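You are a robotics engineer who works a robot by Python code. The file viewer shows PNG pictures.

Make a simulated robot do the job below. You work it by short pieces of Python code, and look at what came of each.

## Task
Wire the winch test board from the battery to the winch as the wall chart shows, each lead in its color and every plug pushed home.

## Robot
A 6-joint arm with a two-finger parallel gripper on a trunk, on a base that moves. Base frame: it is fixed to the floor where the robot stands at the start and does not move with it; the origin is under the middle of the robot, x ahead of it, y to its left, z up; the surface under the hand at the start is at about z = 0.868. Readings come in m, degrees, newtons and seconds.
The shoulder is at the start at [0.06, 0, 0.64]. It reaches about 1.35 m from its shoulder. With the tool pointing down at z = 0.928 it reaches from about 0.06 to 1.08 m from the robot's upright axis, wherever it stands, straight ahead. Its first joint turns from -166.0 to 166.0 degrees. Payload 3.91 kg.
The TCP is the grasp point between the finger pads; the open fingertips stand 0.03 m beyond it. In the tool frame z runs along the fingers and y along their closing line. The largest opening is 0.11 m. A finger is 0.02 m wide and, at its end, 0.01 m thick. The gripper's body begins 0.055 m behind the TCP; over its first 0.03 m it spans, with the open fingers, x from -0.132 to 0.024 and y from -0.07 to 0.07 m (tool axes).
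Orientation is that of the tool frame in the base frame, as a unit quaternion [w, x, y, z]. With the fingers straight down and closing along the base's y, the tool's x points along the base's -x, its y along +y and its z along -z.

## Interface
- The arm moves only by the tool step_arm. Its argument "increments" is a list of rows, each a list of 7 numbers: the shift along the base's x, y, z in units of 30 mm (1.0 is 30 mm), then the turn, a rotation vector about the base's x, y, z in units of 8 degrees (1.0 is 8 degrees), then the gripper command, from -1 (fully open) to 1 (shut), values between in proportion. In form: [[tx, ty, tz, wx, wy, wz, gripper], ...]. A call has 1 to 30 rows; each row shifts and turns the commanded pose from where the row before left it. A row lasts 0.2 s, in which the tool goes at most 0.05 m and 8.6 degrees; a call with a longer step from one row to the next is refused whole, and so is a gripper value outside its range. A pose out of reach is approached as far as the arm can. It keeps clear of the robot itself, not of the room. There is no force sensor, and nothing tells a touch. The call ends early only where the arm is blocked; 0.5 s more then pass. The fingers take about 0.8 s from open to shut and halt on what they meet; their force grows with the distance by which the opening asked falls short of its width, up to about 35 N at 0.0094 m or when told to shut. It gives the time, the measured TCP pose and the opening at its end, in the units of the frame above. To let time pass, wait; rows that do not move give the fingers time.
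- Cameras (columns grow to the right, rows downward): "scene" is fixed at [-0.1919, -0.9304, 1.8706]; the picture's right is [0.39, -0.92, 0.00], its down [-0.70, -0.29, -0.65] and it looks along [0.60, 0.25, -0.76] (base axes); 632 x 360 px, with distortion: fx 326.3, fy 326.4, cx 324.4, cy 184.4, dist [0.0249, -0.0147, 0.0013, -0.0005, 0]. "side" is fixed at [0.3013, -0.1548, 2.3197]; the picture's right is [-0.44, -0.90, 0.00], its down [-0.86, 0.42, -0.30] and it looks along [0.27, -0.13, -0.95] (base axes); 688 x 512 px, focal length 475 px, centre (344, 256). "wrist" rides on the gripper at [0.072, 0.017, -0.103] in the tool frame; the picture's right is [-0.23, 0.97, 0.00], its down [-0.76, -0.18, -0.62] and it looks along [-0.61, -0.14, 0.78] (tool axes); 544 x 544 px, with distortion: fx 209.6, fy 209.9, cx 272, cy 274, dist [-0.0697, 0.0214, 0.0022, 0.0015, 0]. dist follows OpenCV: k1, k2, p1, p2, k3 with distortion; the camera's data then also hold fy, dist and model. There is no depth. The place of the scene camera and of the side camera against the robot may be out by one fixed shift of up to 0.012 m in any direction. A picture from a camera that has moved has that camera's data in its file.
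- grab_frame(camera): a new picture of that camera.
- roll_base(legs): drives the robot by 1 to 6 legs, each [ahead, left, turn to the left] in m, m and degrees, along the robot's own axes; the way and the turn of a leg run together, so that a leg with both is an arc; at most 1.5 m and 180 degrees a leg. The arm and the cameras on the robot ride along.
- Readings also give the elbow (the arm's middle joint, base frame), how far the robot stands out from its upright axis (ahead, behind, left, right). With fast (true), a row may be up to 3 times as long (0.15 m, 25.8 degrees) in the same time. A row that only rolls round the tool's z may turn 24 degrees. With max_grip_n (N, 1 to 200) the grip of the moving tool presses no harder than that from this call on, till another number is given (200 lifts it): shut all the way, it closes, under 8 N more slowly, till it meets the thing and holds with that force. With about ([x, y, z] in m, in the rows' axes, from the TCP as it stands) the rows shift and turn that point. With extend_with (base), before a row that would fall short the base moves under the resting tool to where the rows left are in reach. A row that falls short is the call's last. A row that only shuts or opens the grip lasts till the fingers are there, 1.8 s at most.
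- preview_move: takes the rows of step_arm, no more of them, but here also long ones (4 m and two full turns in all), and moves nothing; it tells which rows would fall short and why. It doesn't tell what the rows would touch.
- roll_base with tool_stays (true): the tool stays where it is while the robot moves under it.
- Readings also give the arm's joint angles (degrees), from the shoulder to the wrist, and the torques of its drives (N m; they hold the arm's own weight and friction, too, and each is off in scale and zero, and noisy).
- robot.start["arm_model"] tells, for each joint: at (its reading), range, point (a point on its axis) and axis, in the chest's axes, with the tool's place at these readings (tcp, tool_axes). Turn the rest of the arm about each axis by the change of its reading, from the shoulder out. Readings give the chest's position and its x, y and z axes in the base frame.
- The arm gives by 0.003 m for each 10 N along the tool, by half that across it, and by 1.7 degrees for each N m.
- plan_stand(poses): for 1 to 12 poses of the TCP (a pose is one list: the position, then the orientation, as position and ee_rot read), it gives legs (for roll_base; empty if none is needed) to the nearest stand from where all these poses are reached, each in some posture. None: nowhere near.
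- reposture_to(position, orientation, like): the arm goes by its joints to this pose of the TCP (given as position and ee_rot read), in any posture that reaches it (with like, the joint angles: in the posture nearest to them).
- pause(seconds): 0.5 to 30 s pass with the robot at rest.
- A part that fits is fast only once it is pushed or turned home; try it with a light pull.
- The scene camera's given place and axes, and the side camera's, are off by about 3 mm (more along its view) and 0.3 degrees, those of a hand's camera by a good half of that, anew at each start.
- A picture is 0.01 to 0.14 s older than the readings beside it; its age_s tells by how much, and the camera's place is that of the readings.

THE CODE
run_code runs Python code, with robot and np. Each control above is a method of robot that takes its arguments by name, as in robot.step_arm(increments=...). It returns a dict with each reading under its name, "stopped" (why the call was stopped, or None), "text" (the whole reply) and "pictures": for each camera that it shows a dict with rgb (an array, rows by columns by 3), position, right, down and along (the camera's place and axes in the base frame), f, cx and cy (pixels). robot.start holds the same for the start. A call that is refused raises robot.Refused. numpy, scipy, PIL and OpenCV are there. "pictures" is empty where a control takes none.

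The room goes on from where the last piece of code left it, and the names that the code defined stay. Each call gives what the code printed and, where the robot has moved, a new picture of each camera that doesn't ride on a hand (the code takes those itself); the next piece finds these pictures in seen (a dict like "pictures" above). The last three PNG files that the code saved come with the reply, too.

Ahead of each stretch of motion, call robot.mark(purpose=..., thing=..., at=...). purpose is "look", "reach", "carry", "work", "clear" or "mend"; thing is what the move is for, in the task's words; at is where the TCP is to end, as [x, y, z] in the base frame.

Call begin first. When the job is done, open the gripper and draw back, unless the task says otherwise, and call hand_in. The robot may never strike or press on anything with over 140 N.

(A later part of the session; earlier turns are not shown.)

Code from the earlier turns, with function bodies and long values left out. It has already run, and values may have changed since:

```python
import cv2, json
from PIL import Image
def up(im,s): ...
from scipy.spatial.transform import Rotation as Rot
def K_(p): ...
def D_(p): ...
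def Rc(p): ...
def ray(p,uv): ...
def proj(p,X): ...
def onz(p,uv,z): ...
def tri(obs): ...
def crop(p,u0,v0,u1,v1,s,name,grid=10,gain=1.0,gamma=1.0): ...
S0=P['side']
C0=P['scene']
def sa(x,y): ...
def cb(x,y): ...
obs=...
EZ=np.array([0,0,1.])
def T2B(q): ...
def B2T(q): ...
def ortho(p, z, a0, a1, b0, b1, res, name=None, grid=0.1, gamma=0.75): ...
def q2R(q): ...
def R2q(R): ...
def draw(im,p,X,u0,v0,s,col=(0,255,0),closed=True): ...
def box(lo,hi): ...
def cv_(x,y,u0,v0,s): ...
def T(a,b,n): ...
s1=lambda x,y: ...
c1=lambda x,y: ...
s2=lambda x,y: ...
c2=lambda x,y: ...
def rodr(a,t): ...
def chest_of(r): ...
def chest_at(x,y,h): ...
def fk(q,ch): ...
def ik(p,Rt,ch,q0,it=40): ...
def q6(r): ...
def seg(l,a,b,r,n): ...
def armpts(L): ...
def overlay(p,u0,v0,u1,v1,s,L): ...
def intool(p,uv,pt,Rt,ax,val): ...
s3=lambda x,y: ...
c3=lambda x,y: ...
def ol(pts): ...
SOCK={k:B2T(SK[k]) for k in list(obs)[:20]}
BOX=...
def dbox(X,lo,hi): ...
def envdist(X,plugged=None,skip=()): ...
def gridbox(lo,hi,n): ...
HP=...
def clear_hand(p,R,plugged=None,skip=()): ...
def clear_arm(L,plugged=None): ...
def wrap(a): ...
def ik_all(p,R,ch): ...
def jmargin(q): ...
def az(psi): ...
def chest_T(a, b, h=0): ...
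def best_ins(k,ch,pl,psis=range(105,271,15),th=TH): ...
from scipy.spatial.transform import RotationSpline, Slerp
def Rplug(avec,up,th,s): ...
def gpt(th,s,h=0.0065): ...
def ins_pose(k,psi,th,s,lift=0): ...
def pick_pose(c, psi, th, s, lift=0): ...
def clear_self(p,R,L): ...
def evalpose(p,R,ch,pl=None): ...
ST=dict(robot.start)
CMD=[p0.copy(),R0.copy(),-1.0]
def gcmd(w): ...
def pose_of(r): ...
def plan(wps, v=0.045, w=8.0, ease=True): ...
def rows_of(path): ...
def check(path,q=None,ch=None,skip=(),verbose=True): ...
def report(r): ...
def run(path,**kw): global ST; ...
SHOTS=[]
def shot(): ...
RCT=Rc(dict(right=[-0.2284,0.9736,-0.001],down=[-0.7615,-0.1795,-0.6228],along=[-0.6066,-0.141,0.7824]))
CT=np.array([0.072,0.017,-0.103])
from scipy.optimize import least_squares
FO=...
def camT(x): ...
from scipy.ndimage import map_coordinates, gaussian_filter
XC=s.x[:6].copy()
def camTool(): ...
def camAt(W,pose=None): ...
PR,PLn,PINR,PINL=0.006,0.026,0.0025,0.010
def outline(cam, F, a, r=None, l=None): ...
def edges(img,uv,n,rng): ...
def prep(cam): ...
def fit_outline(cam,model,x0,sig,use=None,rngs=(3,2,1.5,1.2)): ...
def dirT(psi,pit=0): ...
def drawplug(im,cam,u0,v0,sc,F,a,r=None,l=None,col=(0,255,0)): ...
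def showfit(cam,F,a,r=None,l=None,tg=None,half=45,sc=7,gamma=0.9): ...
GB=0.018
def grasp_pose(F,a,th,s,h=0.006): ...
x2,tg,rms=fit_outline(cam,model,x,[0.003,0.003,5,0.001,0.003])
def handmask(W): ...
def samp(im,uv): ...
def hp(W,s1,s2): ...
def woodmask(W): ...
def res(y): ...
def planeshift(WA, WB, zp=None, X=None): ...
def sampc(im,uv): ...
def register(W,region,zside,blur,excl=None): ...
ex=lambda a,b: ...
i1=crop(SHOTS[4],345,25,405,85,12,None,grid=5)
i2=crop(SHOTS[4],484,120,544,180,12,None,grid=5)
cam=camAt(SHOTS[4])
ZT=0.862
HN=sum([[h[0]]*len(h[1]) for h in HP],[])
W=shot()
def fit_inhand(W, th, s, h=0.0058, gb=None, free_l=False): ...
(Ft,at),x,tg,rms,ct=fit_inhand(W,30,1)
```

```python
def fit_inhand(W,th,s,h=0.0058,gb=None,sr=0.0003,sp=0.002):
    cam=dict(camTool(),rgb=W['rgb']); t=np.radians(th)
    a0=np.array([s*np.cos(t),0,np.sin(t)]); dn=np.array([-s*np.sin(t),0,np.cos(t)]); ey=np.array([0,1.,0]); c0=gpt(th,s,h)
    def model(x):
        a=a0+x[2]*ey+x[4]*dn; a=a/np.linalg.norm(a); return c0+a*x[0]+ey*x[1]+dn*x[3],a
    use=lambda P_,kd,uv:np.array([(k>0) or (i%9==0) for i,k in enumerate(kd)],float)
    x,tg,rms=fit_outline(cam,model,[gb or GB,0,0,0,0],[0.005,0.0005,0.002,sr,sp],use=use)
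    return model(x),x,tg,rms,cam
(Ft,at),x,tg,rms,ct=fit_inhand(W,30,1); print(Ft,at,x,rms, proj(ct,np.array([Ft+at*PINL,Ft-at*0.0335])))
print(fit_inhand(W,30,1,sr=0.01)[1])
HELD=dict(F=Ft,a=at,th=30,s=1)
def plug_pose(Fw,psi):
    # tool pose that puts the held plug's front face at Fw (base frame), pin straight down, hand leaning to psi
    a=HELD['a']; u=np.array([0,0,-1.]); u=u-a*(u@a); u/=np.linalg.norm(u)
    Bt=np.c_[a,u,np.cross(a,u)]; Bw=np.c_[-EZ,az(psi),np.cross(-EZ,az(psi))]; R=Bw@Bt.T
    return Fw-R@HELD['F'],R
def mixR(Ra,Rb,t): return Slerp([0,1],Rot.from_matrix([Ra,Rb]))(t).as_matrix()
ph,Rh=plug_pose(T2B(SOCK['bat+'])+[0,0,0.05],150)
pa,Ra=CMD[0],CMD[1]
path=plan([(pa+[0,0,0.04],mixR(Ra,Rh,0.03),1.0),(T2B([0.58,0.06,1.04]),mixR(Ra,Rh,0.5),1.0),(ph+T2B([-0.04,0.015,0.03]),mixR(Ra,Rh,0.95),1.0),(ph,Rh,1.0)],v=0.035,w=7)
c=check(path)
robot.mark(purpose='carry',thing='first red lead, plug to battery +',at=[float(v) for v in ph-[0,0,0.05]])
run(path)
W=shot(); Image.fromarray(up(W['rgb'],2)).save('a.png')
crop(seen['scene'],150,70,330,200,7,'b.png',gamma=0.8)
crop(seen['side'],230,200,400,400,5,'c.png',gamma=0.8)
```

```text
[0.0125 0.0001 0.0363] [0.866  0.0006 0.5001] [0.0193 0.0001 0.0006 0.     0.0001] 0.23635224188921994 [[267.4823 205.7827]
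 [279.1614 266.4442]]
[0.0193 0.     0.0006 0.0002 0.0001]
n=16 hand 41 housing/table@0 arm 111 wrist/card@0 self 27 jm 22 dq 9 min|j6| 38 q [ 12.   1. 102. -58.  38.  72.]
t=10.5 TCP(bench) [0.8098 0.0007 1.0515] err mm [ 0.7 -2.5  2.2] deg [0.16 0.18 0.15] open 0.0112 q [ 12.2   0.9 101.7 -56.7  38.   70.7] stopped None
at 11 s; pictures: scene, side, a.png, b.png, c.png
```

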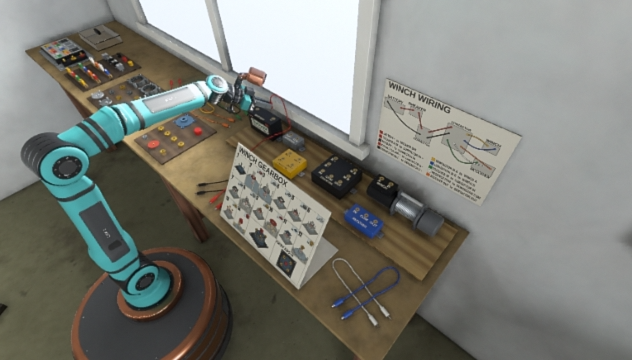

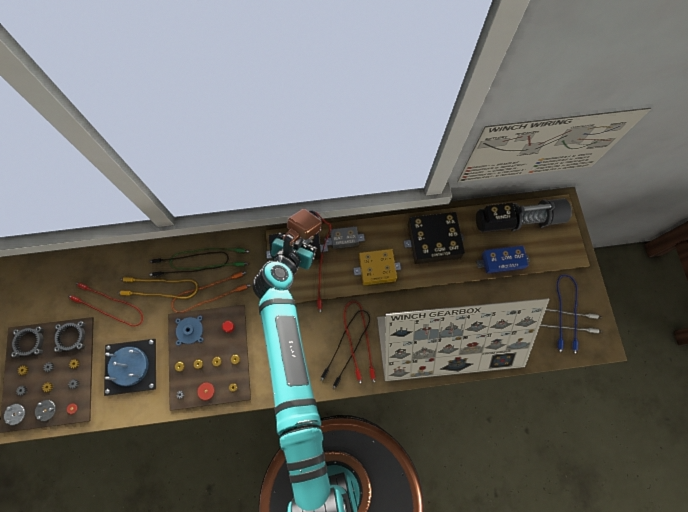

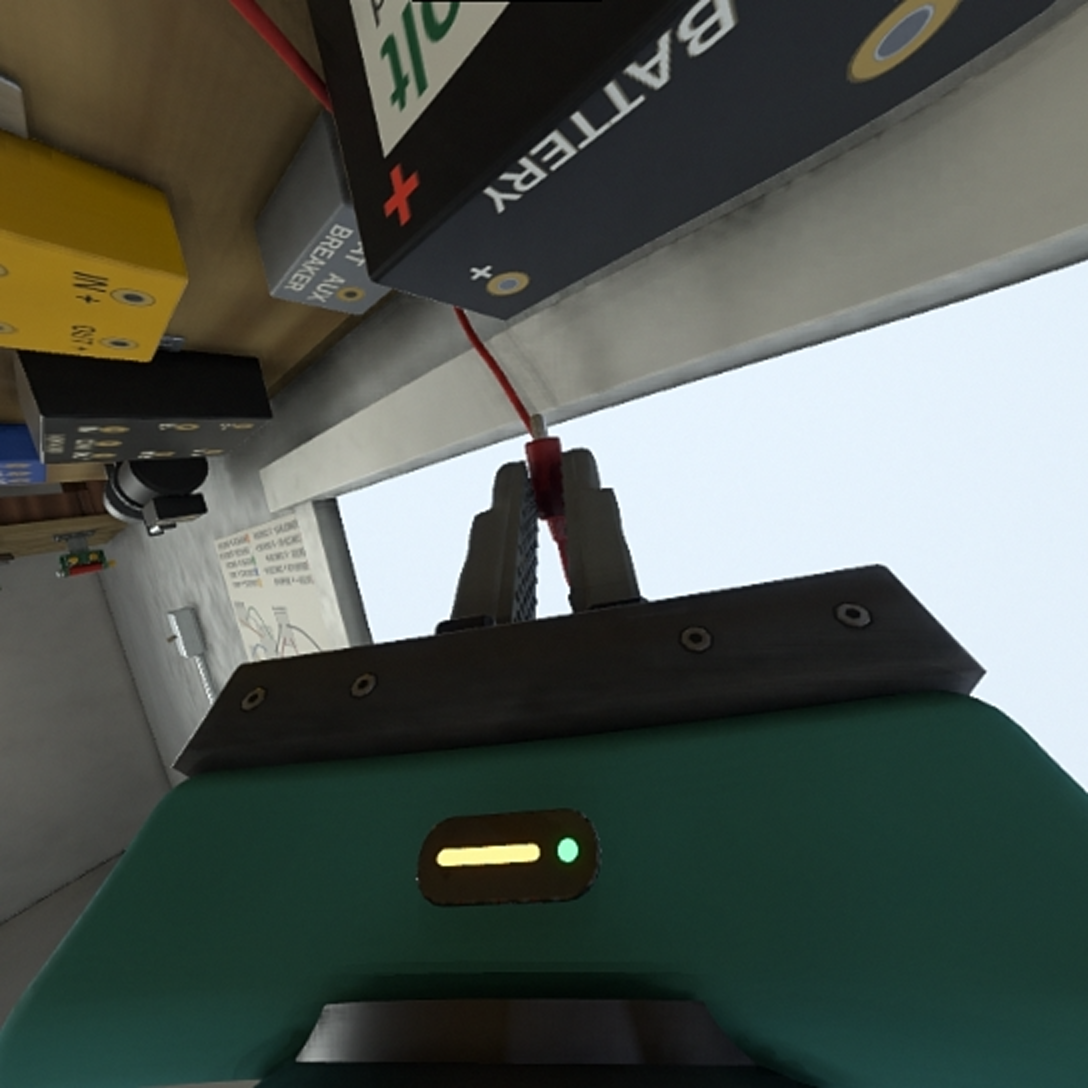

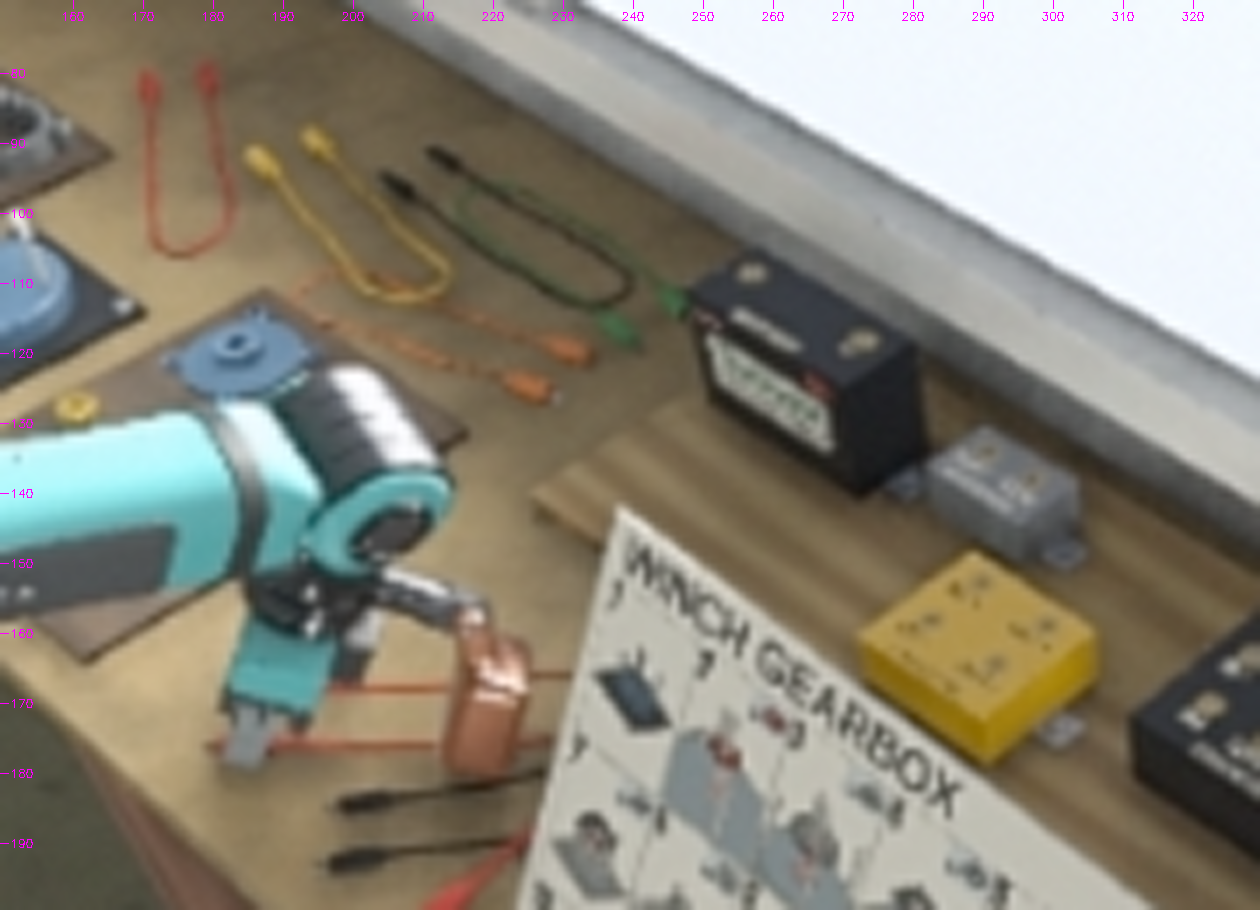

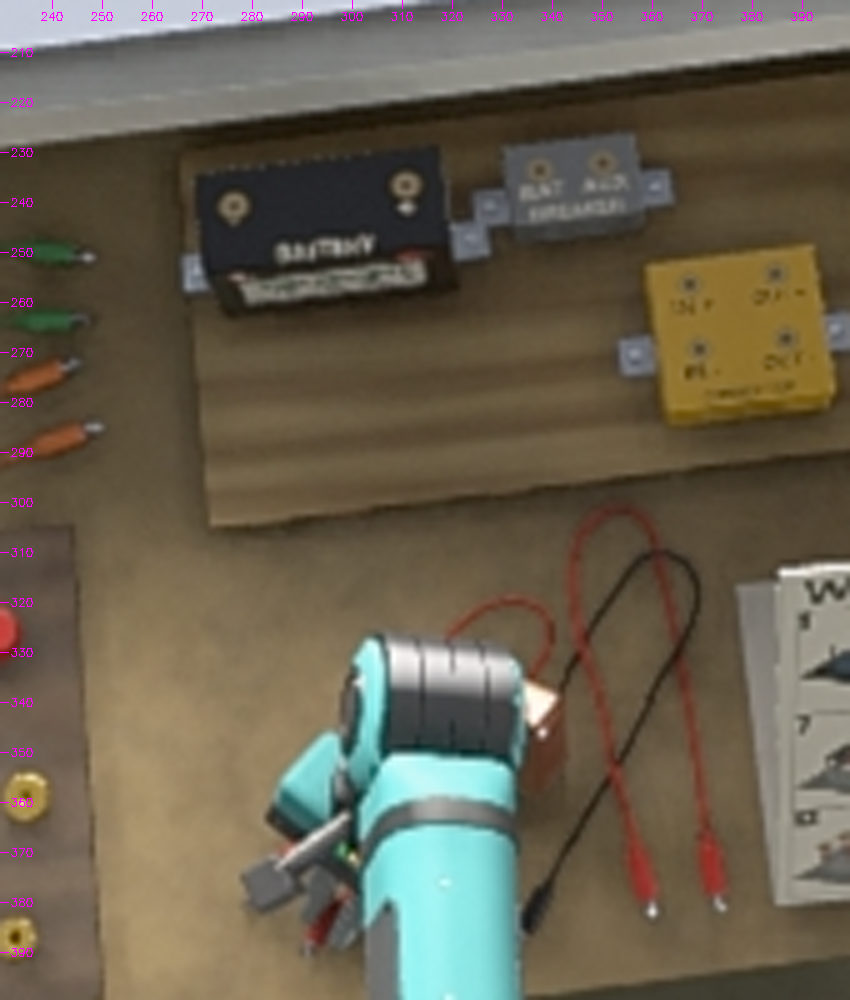

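```python
def fixed():
    return robot.grab_frame(camera='side')['pictures']['side'],robot.grab_frame(camera='scene')['pictures']['scene']
S1,C1=fixed()
i1=crop(C1,200,55,320,175,7,None,gamma=0.8);i2=crop(S1,250,200,370,320,7,None,gamma=0.8)
Image.fromarray(np.hstack([i1,i2])).save('a.png')
i1=crop(W,225,120,305,280,6,None,gamma=0.7);i2=crop(W,410,0,490,80,6,None,gamma=0.7);i3=crop(W,30,120,110,200,6,None,gamma=0.7)
Image.fromarray(np.hstack([i1,np.vstack([i2,i3])])).save('b.png')
```

```text
at 11 s; pictures: a.png, b.png
```

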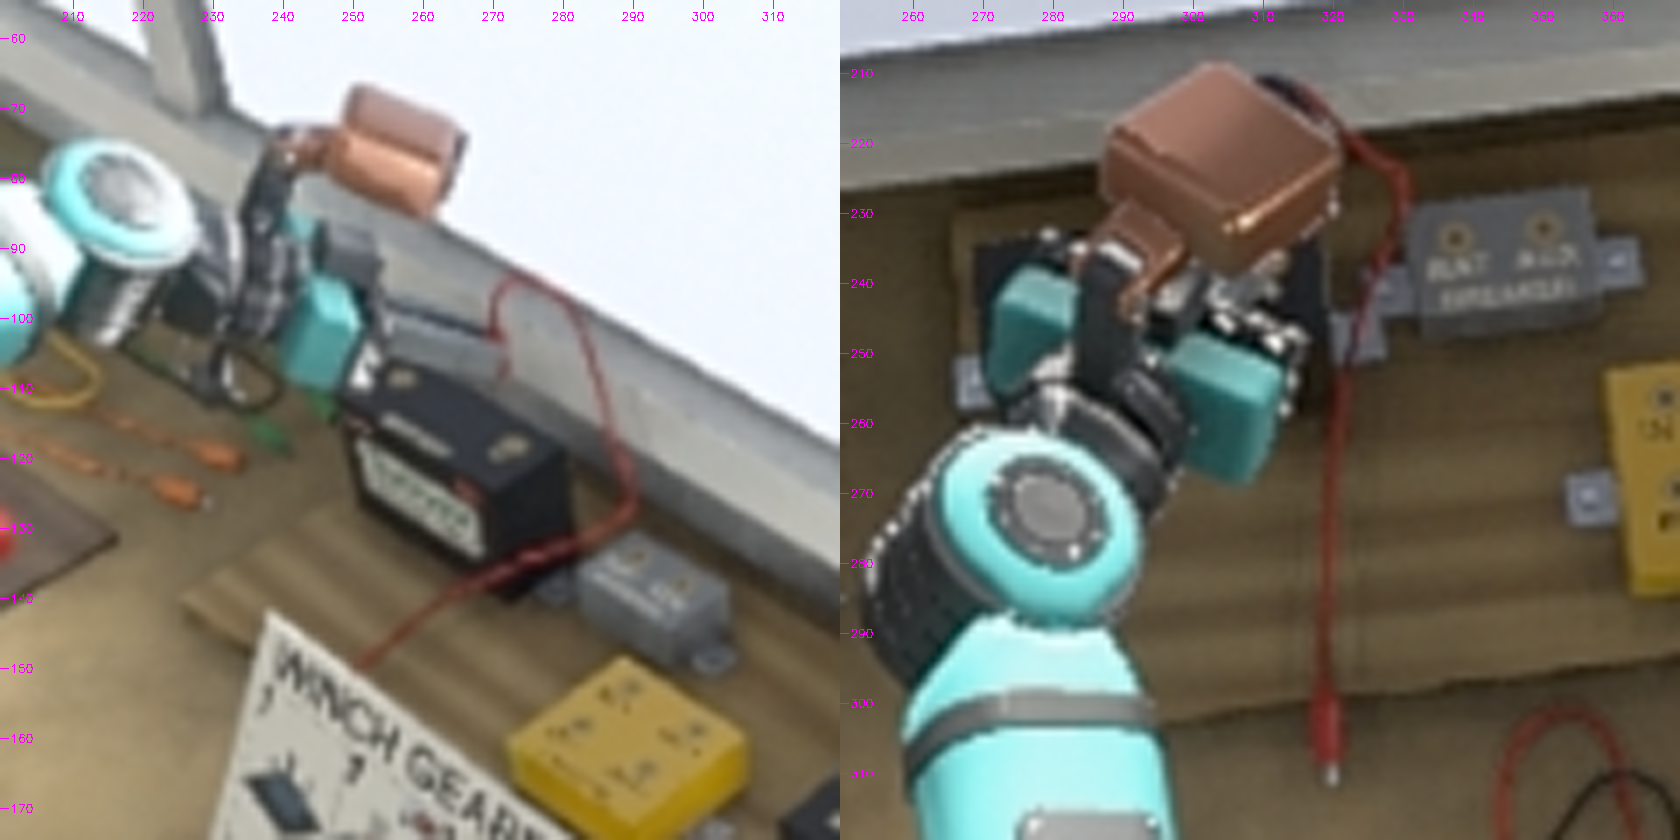

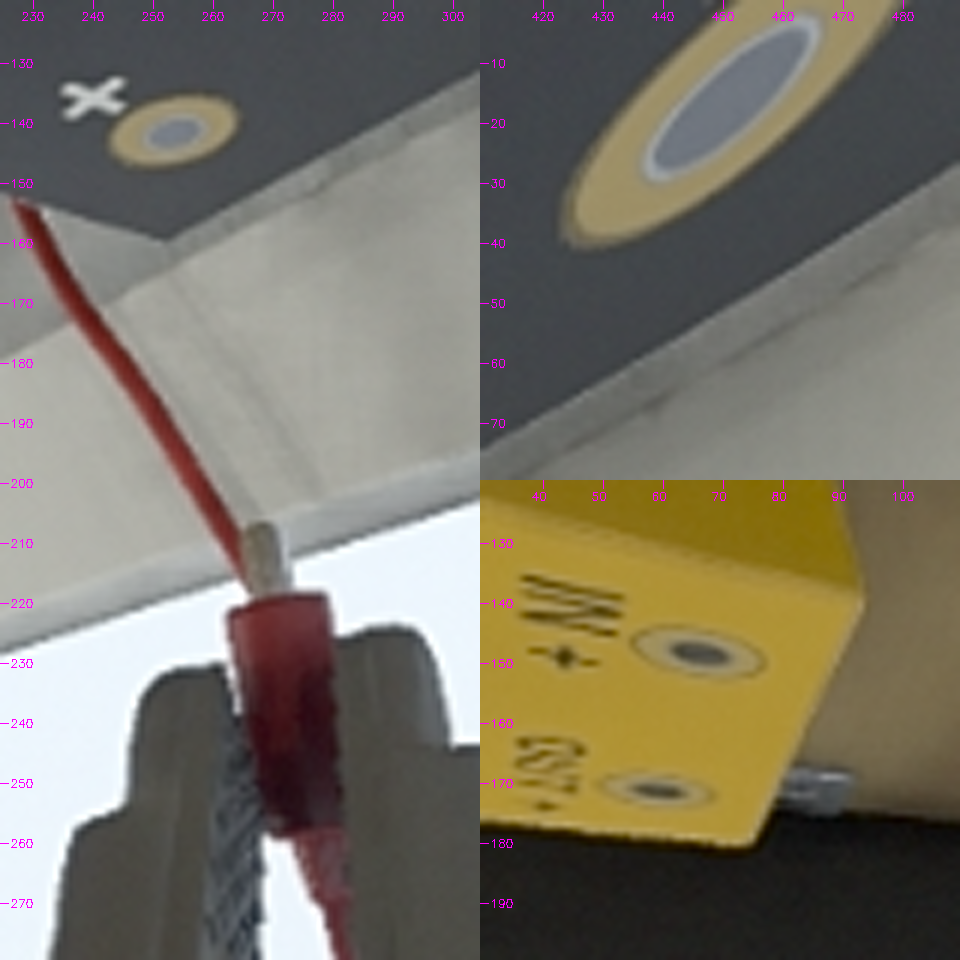

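```python
RO=0.0078
def ringfit(cam,X,ro=None,rng=(3,2,1.5,1.2),inner=True):
    img=prep(cam); an=np.linspace(0,2*np.pi,36,endpoint=False); E=np.c_[np.cos(an),np.sin(an),0*an]; Tn=np.c_[-np.sin(an),np.cos(an),0*an]
    x=np.array([0,0,ro or RO]); hm=handmask(cam).astype(float) if 'open' in cam else np.ones(cam['rgb'].shape[:2])
    for rg in rng:
        P_=X+[x[0],x[1],0]+x[2]*E; uv=proj(cam,P_); tt=proj(cam,P_+Tn*1e-4)-uv; tt/=np.linalg.norm(tt,axis=1)[:,None]; n=np.c_[-tt[:,1],tt[:,0]]
        half=np.abs(((uv-proj(cam,X+[x[0],x[1],0]))*n).sum(1))
        d,g=edges(img,uv,n,min(rg,max(0.8,0.35*half.min()))); tg=uv+n*d[:,None]
        w=np.clip(g/max(np.median(g),3),0,1)*(samp(hm,uv)>0.99)*(uv.min(1)>2)*(uv.max(1)<541)
        f=lambda y:np.r_[w*((proj(cam,X+[y[0],y[1],0]+y[2]*E)-tg)*n).sum(1)/0.2,(y[2]-(ro or RO))/0.0005]
        s_=least_squares(f,x,loss='cauchy',x_scale=1e-3);x=s_.x
    return proj(cam,X+[x[0],x[1],0]),x[2],np.sqrt(np.median((s_.fun[:-1][w>0.2]*0.2)**2)),(w>0.2).mean()
def blob(cam,uv,dark=False):
    # centre of symmetry of a small ring in a fixed camera
    im=cam['rgb'].astype(float); g=im.mean(2) if dark else im[...,0]+im[...,1]-1.5*im[...,2]
    o=np.array([[i,j] for i in np.arange(-3,3.1,.5) for j in np.arange(-3,3.1,.5)]); w=np.exp(-0.5*(o**2).sum(1)/1.6**2)
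    m=lambda q:map_coordinates(g,[q[:,1],q[:,0]],order=3)
    return least_squares(lambda c:w*(m(c+o)-m(c-o)),uv,diff_step=1e-4).x
Sa=dict(S0,rgb=np.mean([robot.grab_frame(camera='side')['pictures']['side']['rgb'] for i in range(1)],0))
FOBS={}
for k in SOCK:
    a,b=obs[k]; dk=k.startswith('c')
    FOBS[k]=(blob(S0,sa(*a),dk),blob(C0,cb(*b),dk))
    d=np.r_[FOBS[k][0]-sa(*a),FOBS[k][1]-cb(*b)]
    if np.abs(d[2:]).max()>0.6: FOBS[k]=(FOBS[k][0],cb(*b))
    if np.abs(d[:2]).max()>0.6: FOBS[k]=(sa(*a),FOBS[k][1])
    print(k,np.round(d,2),end='; ')
cam=camAt(W); W['obs']={}
for k,uv in {'bat+':(253.6,141.5),'bat-':(452,17),'bAUX':(174.5,147),'cIN+':(66.3,148.4),'cOUT+':(59.5,171.1)}.items():
    X=onz(cam,np.array(uv,float),SOCK[k][2]); c,r,e,fr=ringfit(cam,X); W['obs'][k]=c; print('\n',k,c,r,e,fr,B2T(onz(cam,c,SOCK[k][2]))-SOCK[k],end='')
```

```text
bat- [ 0.23  0.22 -0.09  0.35]; bat+ [-0.02  0.27  0.12  0.08]; bBAT [-0.01  0.19 -0.16  1.68]; bAUX [-0.02  0.39 -0.17  0.89]; cIN+ [-0.02  0.31  0.84 -0.05]; cOUT+ [ 0.12  0.19 -0.24 -0.15]; cIN- [ 0.13  0.07  0.66 -0.11]; cOUT- [ 0.04  0.16 -0.31 -0.27]; B+ [0.16 0.23 0.06 0.11]; B- [ 0.35  0.17 -0.19  0.02]; MA [ 0.17  0.53 -0.16 -0.05]; MB [ 0.31  0.1  -0.27  0.58]; kIN [ 0.13  0.21 -0.04  0.25]; kCOM [ 0.2   0.27 -0.22  0.29]; kOUT [ 0.19  0.14 -0.09  0.11]; wA [ 0.17  0.42  0.27 -0.16]; wB [0.03 0.32 0.16 0.03]; rIN [ 0.13  0.42 -0.19  0.31]; rCOM [ 0.12  0.36 -0.35  0.37]; rOUT [ 0.1   0.43 -0.07  0.27]; 
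 bat+ [253.5368 141.5024] 0.006805472162421881 0.05660414870805087 1.0 [-0.0083  0.0048  0.    ]
 bat- [448.6803  18.1842] 0.006728946925832339 0.2042446097343744 0.6666666666666666 [-0.0116 -0.0042  0.    ]
 bAUX [175.4006 146.6829] 0.006936787129159641 0.12252583777720766 0.8611111111111112 [-0.0053  0.009   0.    ]
 cIN+ [ 66.3603 148.5449] 0.007569907163868444 0.06662519544475445 1.0 [0.0002 0.0083 0.    ]
 cOUT+ [ 59.107  171.3272] 0.008090666241180624 0.1301481070899667 0.9166666666666666 [-0.001   0.0003  0.    ]
at 11 s; pictures: none, as the robot has not moved
```

```python
KS=list(SOCK); COMP={k:('bat' if k.startswith('bat') else 'brk' if k in('bBAT','bAUX') else 'con' if k[0]=='c' else 'win' if k[0]=='w' else 'rec' if k[0]=='r' else 'ktr') for k in KS}
SAMEA=[('bat-','bat+'),('bBAT','bAUX'),('cIN+','cOUT+'),('cIN-','cOUT-'),('B+','MA'),('B-','MB'),('kIN','kCOM'),('kCOM','kOUT'),('wA','wB'),('rIN','rCOM'),('rCOM','rOUT')]
SAMEB=[('cIN+','cIN-'),('cOUT+','cOUT-'),('B+','B-'),('MA','MB')]
SOCK0={k:v.copy() for k,v in SOCK.items()}
def movecam(c,d):
    R=Rot.from_rotvec(d[3:6]).as_matrix()@Rc(c); return dict(c,position=c['position']+d[:3],right=R[:,0],down=R[:,1],along=R[:,2])
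def meanpose(W):
    c=W['position']-W['R']@CT; p=(W['cmd'][0]+W['tcp']+c)/3 if W.get('usecmd',True) else (W['tcp']+c)/2
    Rw=Rc(W)@RCT.T; return p,Rot.from_matrix([W['R'],Rw]).mean().as_matrix()
ANG=np.linspace(0,2*np.pi,8,endpoint=False)
def BA(shots,verbose=True):
    global XC,RO
    n=len(shots); mp=[meanpose(W) for W in shots]; iS=0;iF=60;iC=72;iY=78;iW=81
    def unpack(x):
        S={k:SOCK0[k]+x[3*i:3*i+3] for i,k in enumerate(KS)}
        poses=[(mp[j][0]+x[iW+6*j:iW+6*j+3],Rot.from_rotvec(x[iW+6*j+3:iW+6*j+6]).as_matrix()@mp[j][1]) for j in range(n)]
        return S,poses
    def f(x):
        S,poses=unpack(x); XS=T2B(np.array([S[k] for k in KS])); e=[]
        for j,c in enumerate((S0,C0)):
            d=x[iF+6*j:iF+6*j+6]; e.append(((proj(movecam(c,d),XS)-0.5-np.array([FOBS[k][j] for k in KS]))/(0.15,0.3)[j]).ravel()); e+=[d[:3]/0.007,d[3:]/np.radians(0.3)]
        ct=camT(x[iC:iC+6]); e+=[x[iC:iC+3]/0.003,x[iC+3:iC+6]/np.radians(0.25)]
        e.append(np.concatenate([(proj(ct,[sx*0.0097,sy*(w/2+x[iY+1]),0.03])-uv)/0.35 for sx,sy,w,uv in FO])); e.append([x[iY+1]/0.003,x[iY+2]/0.001])
        c_,s__=np.cos(x[iY]),np.sin(x[iY])
        e.append([((S[k]-S[l])@[c_,s__,0])/5e-5 for k,l in SAMEA]); e.append([((S[k]-S[l])@[-s__,c_,0])/5e-5 for k,l in SAMEB])
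        e.append([(S[k][2]-S[KS[i-1]][2])/5e-5 for i,k in enumerate(KS) if i and COMP[k]==COMP[KS[i-1]]])
        e.append([((S['kIN']+S['kOUT'])/2-S['kCOM'])[1]/5e-5,((S['rIN']+S['rOUT'])/2-S['rCOM'])[1]/5e-5,((S['B+']+S['MA'])/2-S['kCOM'])[1]/3e-4])
        for j,W in enumerate(shots):
            p,R=poses[j]; ks=list(W['obs']); Xt=(T2B(np.array([S[k] for k in ks]))-p)@R; uv=np.array([W['obs'][k] for k in ks])
            sg=0.15+0.25*(np.linalg.norm(uv-[272,274],axis=1)/280)**2
            e.append(((proj(ct,Xt)-uv)/sg[:,None]).ravel()); e+=[x[iW+6*j:iW+6*j+3]/0.0012,x[iW+6*j+3:iW+6*j+6]/np.radians(0.15)]
        return np.concatenate([np.ravel(t) for t in e])
    x0=np.zeros(iW+6*n); x0[iC:iC+6]=XC
    s_=least_squares(f,x0,x_scale=1e-3,loss='soft_l1',f_scale=2,max_nfev=15); x=s_.x; S,poses=unpack(x); XC=x[iC:iC+6].copy()
    for k in KS: SOCK[k]=S[k]
    for W,ps in zip(shots,poses): W['pose']=ps
    global SFIX,CFIX,COV
    SFIX=movecam(dict(S0,cx=S0['cx']-0.5,cy=S0['cy']-0.5),x[iF:iF+6]);CFIX=movecam(dict(C0,cx=C0['cx']-0.5,cy=C0['cy']-0.5),x[iF+6:iF+12])
    Cx=np.linalg.inv(s_.jac.T@s_.jac)
    def rel(k,j=-1):
        g=lambda y:(lambda S,ps:B2T(poses[j][1]@(camT(y[iC:iC+6])['position']*0+Rc(camT(XC))@Rc(camT(y[iC:iC+6])).T@((T2B(S[k])-ps[j][0])@ps[j][1]-camT(y[iC:iC+6])['position']))))(*unpack(y))
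        J=np.array([(g(x+1e-6*np.eye(len(x))[i])-g(x))/1e-6 for i in range(len(x))]).T; return np.sqrt(np.diag(J@Cx@J.T))*1e3
    if verbose:
        print('rms',np.sqrt(np.mean(s_.fun**2)),'side',x[iF:iF+3]*1e3,np.degrees(x[iF+3:iF+6]),'scene',x[iF+6:iF+9]*1e3,np.degrees(x[iF+9:iF+12]),'\nmount',XC[:3]*1e3,np.degrees(XC[3:]),'yaw',np.degrees(x[iY]))
        for j,W in list(enumerate(shots))[-4:]: print('shot',W['id'],'d',np.round(B2T(x[iW+6*j:iW+6*j+3])*1e3,1),np.round(np.degrees(B2T(x[iW+6*j+3:iW+6*j+6])),2),{k:tuple(np.round(proj(camAt(W,W['pose']),T2B(S[k]))-uv,1).tolist()) for k,uv in W['obs'].items()})
    return rel
BASH=[W]; rel=BA(BASH); print(rel('bat+'))
for k in KS: print(k,SOCK[k],end='; ')
(Ft,at),x,tg,rms,ct=fit_inhand(W,30,1); print('\n',Ft,at,x,rms)
p,R=W['pose']; print('plug face',B2T(p+R@Ft),'axis',B2T(R@at),'socket',SOCK['bat+'])
print(ringfit(camAt(W,W['pose']),T2B(SOCK['bat+']),ro=0.0075),ringfit(camAt(W,W['pose']),T2B(SOCK['cIN+']),ro=0.0075))
```

```text
rms 1.402452626631337 side [ 0.5281  0.4694 -0.0607] [ 0.0265 -0.0368  0.0583] scene [0.7124 0.4723 0.6695] [ 0.0375 -0.07    0.0077] 
mount [ 0.6005 -1.5754  0.2144] [ 0.1372 -0.0236 -0.2897] yaw 0.020295443791720814
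shot 6 d [-0.   1.5  2.2] [ 0.02 -0.   -0.02] {'bat+': (0.2, 0.5), 'bat-': (3.7, 0.3), 'bAUX': (-0.6, 2.6), 'cIN+': (0.0, -1.3), 'cOUT+': (-0.2, -0.9)}
[1.1314 0.826  0.7735]
bat- [0.8302 0.0936 0.9697]; bat+ [ 0.8303 -0.0097  0.9697]; bBAT [ 0.8501 -0.0922  0.9162]; bAUX [ 0.8501 -0.132   0.9162]; cIN+ [ 0.7655 -0.1757  0.9138]; cOUT+ [ 0.7655 -0.2302  0.9138]; cIN- [ 0.7231 -0.1757  0.9138]; cOUT- [ 0.7229 -0.2302  0.9138]; B+ [ 0.8576 -0.3479  0.9283]; B- [ 0.8153 -0.3479  0.9283]; MA [ 0.8576 -0.4484  0.9284]; MB [ 0.8154 -0.4484  0.9284]; kIN [ 0.771  -0.3541  0.9284]; kCOM [ 0.7711 -0.3983  0.9284]; kOUT [ 0.7711 -0.4426  0.9284]; wA [ 0.847  -0.5736  0.9818]; wB [ 0.847  -0.6139  0.9818]; rIN [ 0.7246 -0.5644  0.9091]; rCOM [ 0.7246 -0.6045  0.9091]; rOUT [ 0.7246 -0.6446  0.9091]; 
 [0.0124 0.0003 0.0357] [ 0.8661 -0.0001  0.4999] [ 0.0189  0.0004 -0.0001 -0.0005 -0.0001] 0.36070238873111926
plug face [ 0.831  -0.0089  1.0243] axis [-0.0045  0.0014 -1.    ] socket [ 0.8303 -0.0097  0.9697]
(array([253.4862, 141.5067]), np.float64(0.007202016425479834), np.float64(0.05270835092457859), np.float64(1.0)) (array([ 66.449 , 147.7843]), np.float64(0.00734798070937883), np.float64(0.13601152655624574), np.float64(0.8333333333333334))
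at 11 s; pictures: none, as the robot has not moved
```

```python
def ringview(W,ks,half=22,sc=8,cam=None):
    cam=cam or camAt(W,W.get('pose')); out=[]; an=np.linspace(0,2*np.pi,40); E=np.c_[np.cos(an),np.sin(an),0*an]
    for k in ks:
        X=T2B(SOCK[k]); c=proj(cam,X); u0=int(np.clip(c[0]-half,0,544-2*half));v0=int(np.clip(c[1]-half,0,544-2*half))
        im=crop(cam,u0,v0,u0+2*half,v0+2*half,sc,None,gamma=0.7); draw(im,cam,X+RO*E,u0,v0,sc); draw(im,cam,X+0.003*E,u0,v0,sc)
        if k in W.get('obs',{}): cv2.drawMarker(im,tuple(int(round(t)) for t in (W['obs'][k]-[u0,v0]+.5)*sc),(255,0,0),0,7)
        cv2.putText(im,k,(5,im.shape[0]-8),0,0.6,(255,255,255),2); out.append(im)
    return np.hstack(out)
RO=0.0072
Image.fromarray(ringview(W,['bat+','bat-','bAUX','cIN+','cOUT+'],half=30,sc=6)).save('a.png')
for k in KS: print(k,np.round(proj(SFIX,T2B(SOCK[k]))-FOBS[k][0],2),np.round(proj(CFIX,T2B(SOCK[k]))-FOBS[k][1],2))
```

```text
bat- [0.42 0.17] [0.13 0.28]
bat+ [0.18 0.35] [-0.16  0.1 ]
bBAT [-0.05  0.08] [0.39 0.07]
bAUX [-0.08  0.02] [-0.38 -0.12]
cIN+ [-0.1  -0.07] [ 0.71 -0.05]
cOUT+ [ 0.15 -0.01] [-0.1   0.05]
cIN- [-0.15  0.01] [ 0.4  -0.04]
cOUT- [0.09 0.09] [-0.2   0.06]
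B+ [-0.06 -0.09] [-0.03  0.03]
B- [-0.15 -0.1 ] [0.09 0.02]
MA [-0.02 -0.04] [-0.05  0.15]
MB [0.   0.04] [ 0.02 -0.37]
kIN [-0.11 -0.03] [ 0.08 -0.09]
kCOM [-0.08  0.05] [ 0.09 -0.27]
kOUT [-0.01  0.11] [-0.12 -0.05]
wA [-0.02 -0.04] [-0.28  0.19]
wB [ 0.05 -0.04] [-0.25  0.08]
rIN [ 0.02 -0.1 ] [ 0.01 -0.13]
rCOM [ 0.03 -0.16] [ 0.03 -0.18]
rOUT [ 0.04 -0.13] [-0.12 -0.04]
at 11 s; pictures: a.png
```

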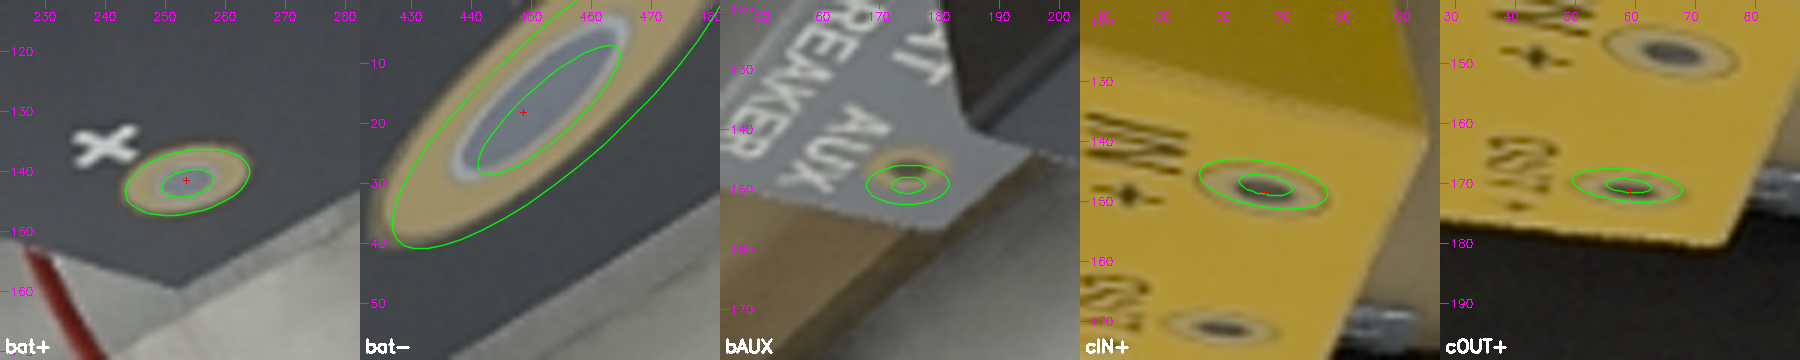

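```python
import inspect
FW=np.ones((2,20,1)); FW[0]*=0.15; FW[1]*=0.35
for i,k in enumerate(KS):
    if COMP[k] in('brk','con'): FW[1,i]=1.0
def BA(shots,verbose=True):
    global XC,SFIX,CFIX,XBA
    n=len(shots); mp=[meanpose(W) for W in shots]; iF=60;iC=72;iY=78;iW=81
    FO2=np.array([[FOBS[k][j] for k in KS] for j in range(2)]); S00=np.array([SOCK0[k] for k in KS]); ix={k:i for i,k in enumerate(KS)}
    ia=np.array([[ix[k],ix[l]] for k,l in SAMEA]);ib=np.array([[ix[k],ix[l]] for k,l in SAMEB]);iz=np.array([[i,i-1] for i,k in enumerate(KS) if i and COMP[k]==COMP[KS[i-1]]])
    def unpack(x):
        return S00+x[:60].reshape(-1,3),[(mp[j][0]+x[iW+6*j:iW+6*j+3],Rot.from_rotvec(x[iW+6*j+3:iW+6*j+6]).as_matrix()@mp[j][1]) for j in range(n)]
    FX=np.array([[sx*0.0097,sy*w/2,0.03] for sx,sy,w,uv in FO]);FS=np.array([[0,sy,0] for sx,sy,w,uv in FO]);FU=np.array([t[3] for t in FO])
    def f(x):
        S,poses=unpack(x); XS=T2B(S); e=[]
        for j,c in enumerate((S0,C0)):
            d=x[iF+6*j:iF+6*j+6]; e.append((proj(movecam(c,d),XS)-0.5-FO2[j])/FW[j]); e+=[d[:3]/0.007,d[3:]/np.radians(0.3)]
        ct=camT(x[iC:iC+6]); e+=[x[iC:iC+3]/0.003,x[iC+3:iC+6]/np.radians(0.25)]
        e.append((proj(ct,FX+FS*x[iY+1])-FU)/0.35); e.append([x[iY+1]/0.003,x[iY+2]/0.001])
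        c_,s__=np.cos(x[iY]),np.sin(x[iY])
        e+=[(S[ia[:,0]]-S[ia[:,1]])@[c_,s__,0]/1e-4,(S[ib[:,0]]-S[ib[:,1]])@[-s__,c_,0]/1e-4,(S[iz[:,0],2]-S[iz[:,1],2])/5e-5]
        e.append([((S[ix[a]]+S[ix[b]])/2-S[ix[c]])[1]/2e-4 for a,b,c in(('kIN','kOUT','kCOM'),('rIN','rOUT','rCOM'),('B+','MA','kCOM'))])
        for j,W in enumerate(shots):
            p,R=poses[j]; ks=list(W['obs']); Xt=(XS[[ix[k] for k in ks]]-p)@R; uv=np.array([W['obs'][k] for k in ks])
            sg=0.15+0.3*(np.linalg.norm(uv-[272,274],axis=1)/280)**4
            e.append((proj(ct,Xt)-uv)/sg[:,None]); e+=[x[iW+6*j:iW+6*j+3]/0.0013,x[iW+6*j+3:iW+6*j+6]/np.radians(0.15)]
        return np.concatenate([np.ravel(t) for t in e])
    x=np.zeros(iW+6*n); x[iC:iC+6]=XC
    for it in range(7):
        r=f(x); J=np.array([(f(x+1e-6*np.eye(len(x))[i])-r)/1e-6 for i in range(len(x))]).T if it in(0,1,6) else J
        w=1/np.sqrt(np.maximum(1,np.abs(r)/2.5)) if it>1 else np.ones(len(r))
        x=x-np.linalg.lstsq(J*w[:,None],r*w,rcond=None)[0]
    r=f(x); S,poses=unpack(x); XC=x[iC:iC+6].copy()
    for k in KS: SOCK[k]=S[ix[k]]
    for W,ps in zip(shots,poses): W['pose']=ps
    SFIX=movecam(dict(S0,cx=S0['cx']-0.5,cy=S0['cy']-0.5),x[iF:iF+6]);CFIX=movecam(dict(C0,cx=C0['cx']-0.5,cy=C0['cy']-0.5),x[iF+6:iF+12])
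    Cx=np.linalg.inv(J.T@J)
    def rel(k,j=-1):
        def g(y):
            S,ps=unpack(y); c=camT(y[iC:iC+6]); return B2T(poses[j][1]@Rc(camT(XC))@Rc(c).T@((T2B(S[ix[k]])-ps[j][0])@ps[j][1]-c['position']))
        Jg=np.array([(g(x+1e-6*np.eye(len(x))[i])-g(x))/1e-6 for i in range(len(x))]).T; return np.sqrt(np.diag(Jg@Cx@Jg.T))*1e3
    if verbose:
        print('rms %.2f'%np.sqrt(np.mean(r**2)),'side',np.round(x[iF:iF+3]*1e3,1),np.round(np.degrees(x[iF+3:iF+6]),2),'scene',np.round(x[iF+6:iF+9]*1e3,1),np.round(np.degrees(x[iF+9:iF+12]),2),'mount',np.round(XC[:3]*1e3,1),np.round(np.degrees(XC[3:]),2),'yaw %.2f'%np.degrees(x[iY]))
        for j,W in list(enumerate(shots))[-3:]: print('shot',W['id'],'d',np.round(B2T(x[iW+6*j:iW+6*j+3])*1e3,1),np.round(np.degrees(B2T(x[iW+6*j+3:iW+6*j+6])),2),{k:tuple(np.round(proj(camAt(W,W['pose']),T2B(SOCK[k]))-uv,1).tolist()) for k,uv in W['obs'].items()})
    return rel
rel=BA(BASH); print(rel('bat+'))
for k in KS[:8]: print(k,SOCK[k],end='; ')
(Ft,at),x,tg,rms,ct=fit_inhand(W,30,1); print('\n',Ft,at,x,rms)
p,R=W['pose']; print('plug face',B2T(p+R@Ft),'axis',B2T(R@at),'socket',SOCK['bat+'])
Image.fromarray(ringview(W,['bat+','bat-','bAUX','cIN+','cOUT+'],half=30,sc=6)).save('a.png')
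```

```text
rms 0.36 side [-1.6 -0.8  0.9] [-0.05 -0.07 -0.04] scene [ 1.4 -1.3 -1.9] [-0.04  0.   -0.1 ] mount [ 0.1 -1.6  0.7] [ 0.18  0.13 -0.28] yaw 0.15
shot 6 d [-0.   0.1  0. ] [ 0.05  0.03 -0.03] {'bat+': (0.0, -0.0), 'bat-': (0.2, 0.2), 'bAUX': (-0.1, -0.0), 'cIN+': (-0.0, 0.1), 'cOUT+': (0.1, -0.1)}
[0.8525 0.6234 0.5321]
bat- [0.8329 0.0911 0.9653]; bat+ [ 0.8332 -0.0135  0.9653]; bBAT [ 0.8535 -0.0969  0.9084]; bAUX [ 0.8536 -0.1369  0.9084]; cIN+ [ 0.7659 -0.1804  0.911 ]; cOUT+ [ 0.766  -0.2345  0.911 ]; cIN- [ 0.7237 -0.1805  0.911 ]; cOUT- [ 0.7238 -0.2346  0.911 ]; 
 [0.0124 0.0003 0.0359] [ 0.8661 -0.0001  0.4999] [ 0.019   0.0003 -0.0001 -0.0003 -0.0001] 0.3132999107843268
plug face [ 0.8312 -0.0105  1.0219] axis [-0.0051  0.002  -1.    ] socket [ 0.8332 -0.0135  0.9653]
at 11 s; pictures: a.png
```

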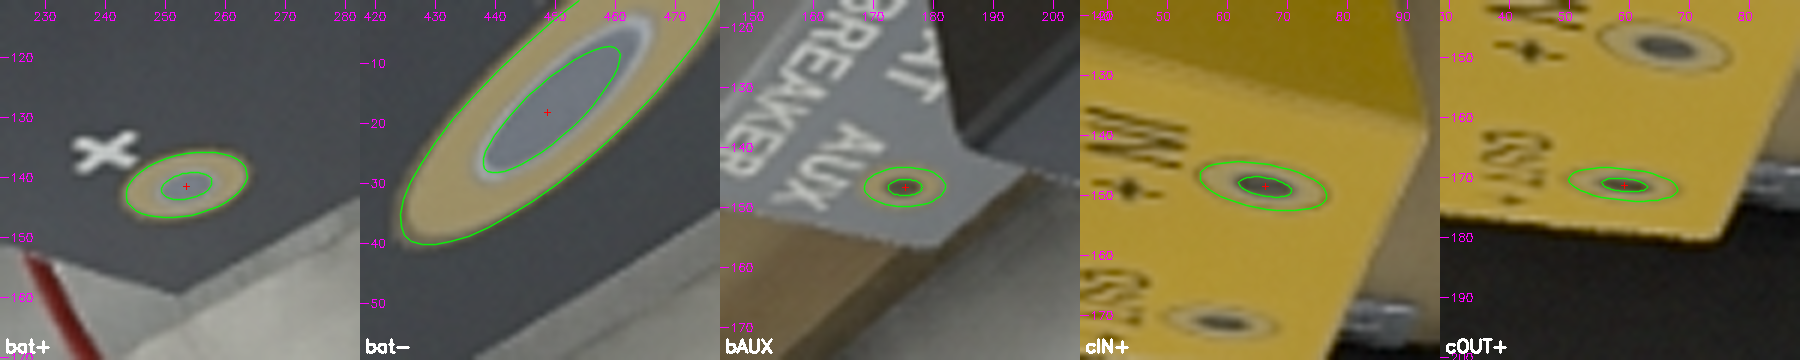

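```python
HELD=dict(F=Ft,a=at,th=30,s=1)
def aim(W,k,h,psi=None,dxy=(0,0)):
    # commanded pose that brings the plug's face h above socket k, corrected by what picture W showed
    p,R=W['pose']; pc,Rcm=W['cmd']
    if psi is None:
        z=B2T(-R[:,2]); psi=np.degrees(np.arctan2(z[1],z[0]))
    pt,Rt=plug_pose(T2B(SOCK[k]+[dxy[0],dxy[1],h]),psi)
    return pc+(pt-p),Rt@R.T@Rcm
def sight(W,ks,extra=None,ba=True,show='a.png'):
    # find the rings of sockets ks near where they are expected
    cam=camAt(W,W.get('pose') or meanpose(W)); W['obs']={}
    for k in ks:
        X=T2B(SOCK[k]); uv=proj(cam,X)
        if extra and k in extra: uv=np.array(extra[k],float)
        elif not(uv.min()>6 and uv.max()<538): continue
        else: uv=findring(cam,X,k)
        c,r,e,fr=ringfit(cam,onz(cam,uv,X[2]),rng=(2,1.5,1.2))
        print(k,np.round(c-proj(cam,X),1),'r %.1f e %.2f f %.2f'%(r*1e3,e,fr),end='; ')
        if e<0.3 and fr>0.5 and abs(r-RO)<0.0007: W['obs'][k]=c
    print()
def findring(cam,X,k,R=7):
    # best match of a ring's outline within R px
    g=cam['rgb'].astype(float); g=np.stack([gaussian_filter(g[...,c],0.6) for c in range(3)],-1)
    an=np.linspace(0,2*np.pi,24,endpoint=False); E=np.c_[np.cos(an),np.sin(an),0*an]
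    ri,rm,ro=[proj(cam,X+r*E) for r in(0.0012,0.0053,0.0092)]; best=(-1e9,None)
    for du in np.arange(-R,R+.1,1.):
        for dv in np.arange(-R,R+.1,0.5):
            a,b,c=[sampc(g,q+[du,dv]) for q in(ri,rm,ro)]
            ye=lambda t:t[:,0]+t[:,1]-2*t[:,2]
            if COMP[k]=='con': sc=np.percentile(b.mean(1)-a.mean(1),25)+0.3*np.percentile(ye(c)-ye(b),25)
            else: sc=np.percentile(ye(b)-ye(c),25)+np.percentile(ye(b)-ye(a),25)
            if sc>best[0]: best=(sc,np.array([du,dv]))
    return proj(cam,X)+best[1]
def offset(W,k):
    p,R=W['pose']; a=R@HELD['a']; F=p+R@HELD['F']; d=B2T(F+a*PINL)-SOCK[k]; z=B2T(-R[:,2]); u=z*[1,1,0]; u/=np.linalg.norm(u)
    print('pin tip - socket (mm)',np.round(d*1e3,1),'toward hand %.1f sideways %.1f'%(d@u*1e3,d@np.cross([0,0,1],u)*1e3),'axis',np.round(np.degrees(B2T(a)[:2]),1)); return d
pt,Rt=aim(W,'bat+',0.015)
path=plan([(pt+[0,0,0.008],Rt,1.0)],v=0.02)+[(pt,Rt,1.0),(pt,Rt,1.0)]; check(path)
run(path); print(ST['joint torques'])
W=shot(); sight(W,['bat+','bat-','bAUX','cIN+','cOUT+']); 
Image.fromarray(up(W['rgb'],2)).save('a.png'); crop(W,235,175,315,275,9,'b.png',gamma=0.7)
```

```text
n=4 hand 38 fing/battery@2 arm 92 wrist/battery@2 self 53 jm 42 dq 4 min|j6| 36 q [ 12.   2. 105. -63.  36.  79.]
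t=11.6 TCP(bench) [ 0.8114 -0.0031  1.0065] err mm [ 0.4 -3.3 -1.1] deg [ 0.18 -0.04  0.05] open 0.0112 q [ 12.5   1.8 105.6 -62.9  35.1  78.1] stopped None
[-0.14, -35.27, -0.65, -14.33, -0.75, -0.21, -0.03]
bat+ [-0.1  1.6] r 7.3 e 0.07 f 0.94; bat- [3.7 1.2] r 7.5 e 0.07 f 1.00; bAUX [-1.3  0.6] r 7.0 e 0.18 f 0.75; cIN+ [-0.3  0.7] r 7.3 e 0.19 f 0.67; cOUT+ [-1.4  0.8] r 8.3 e 0.11 f 0.78;
at 12 s; pictures: scene, side, a.png, b.png
```

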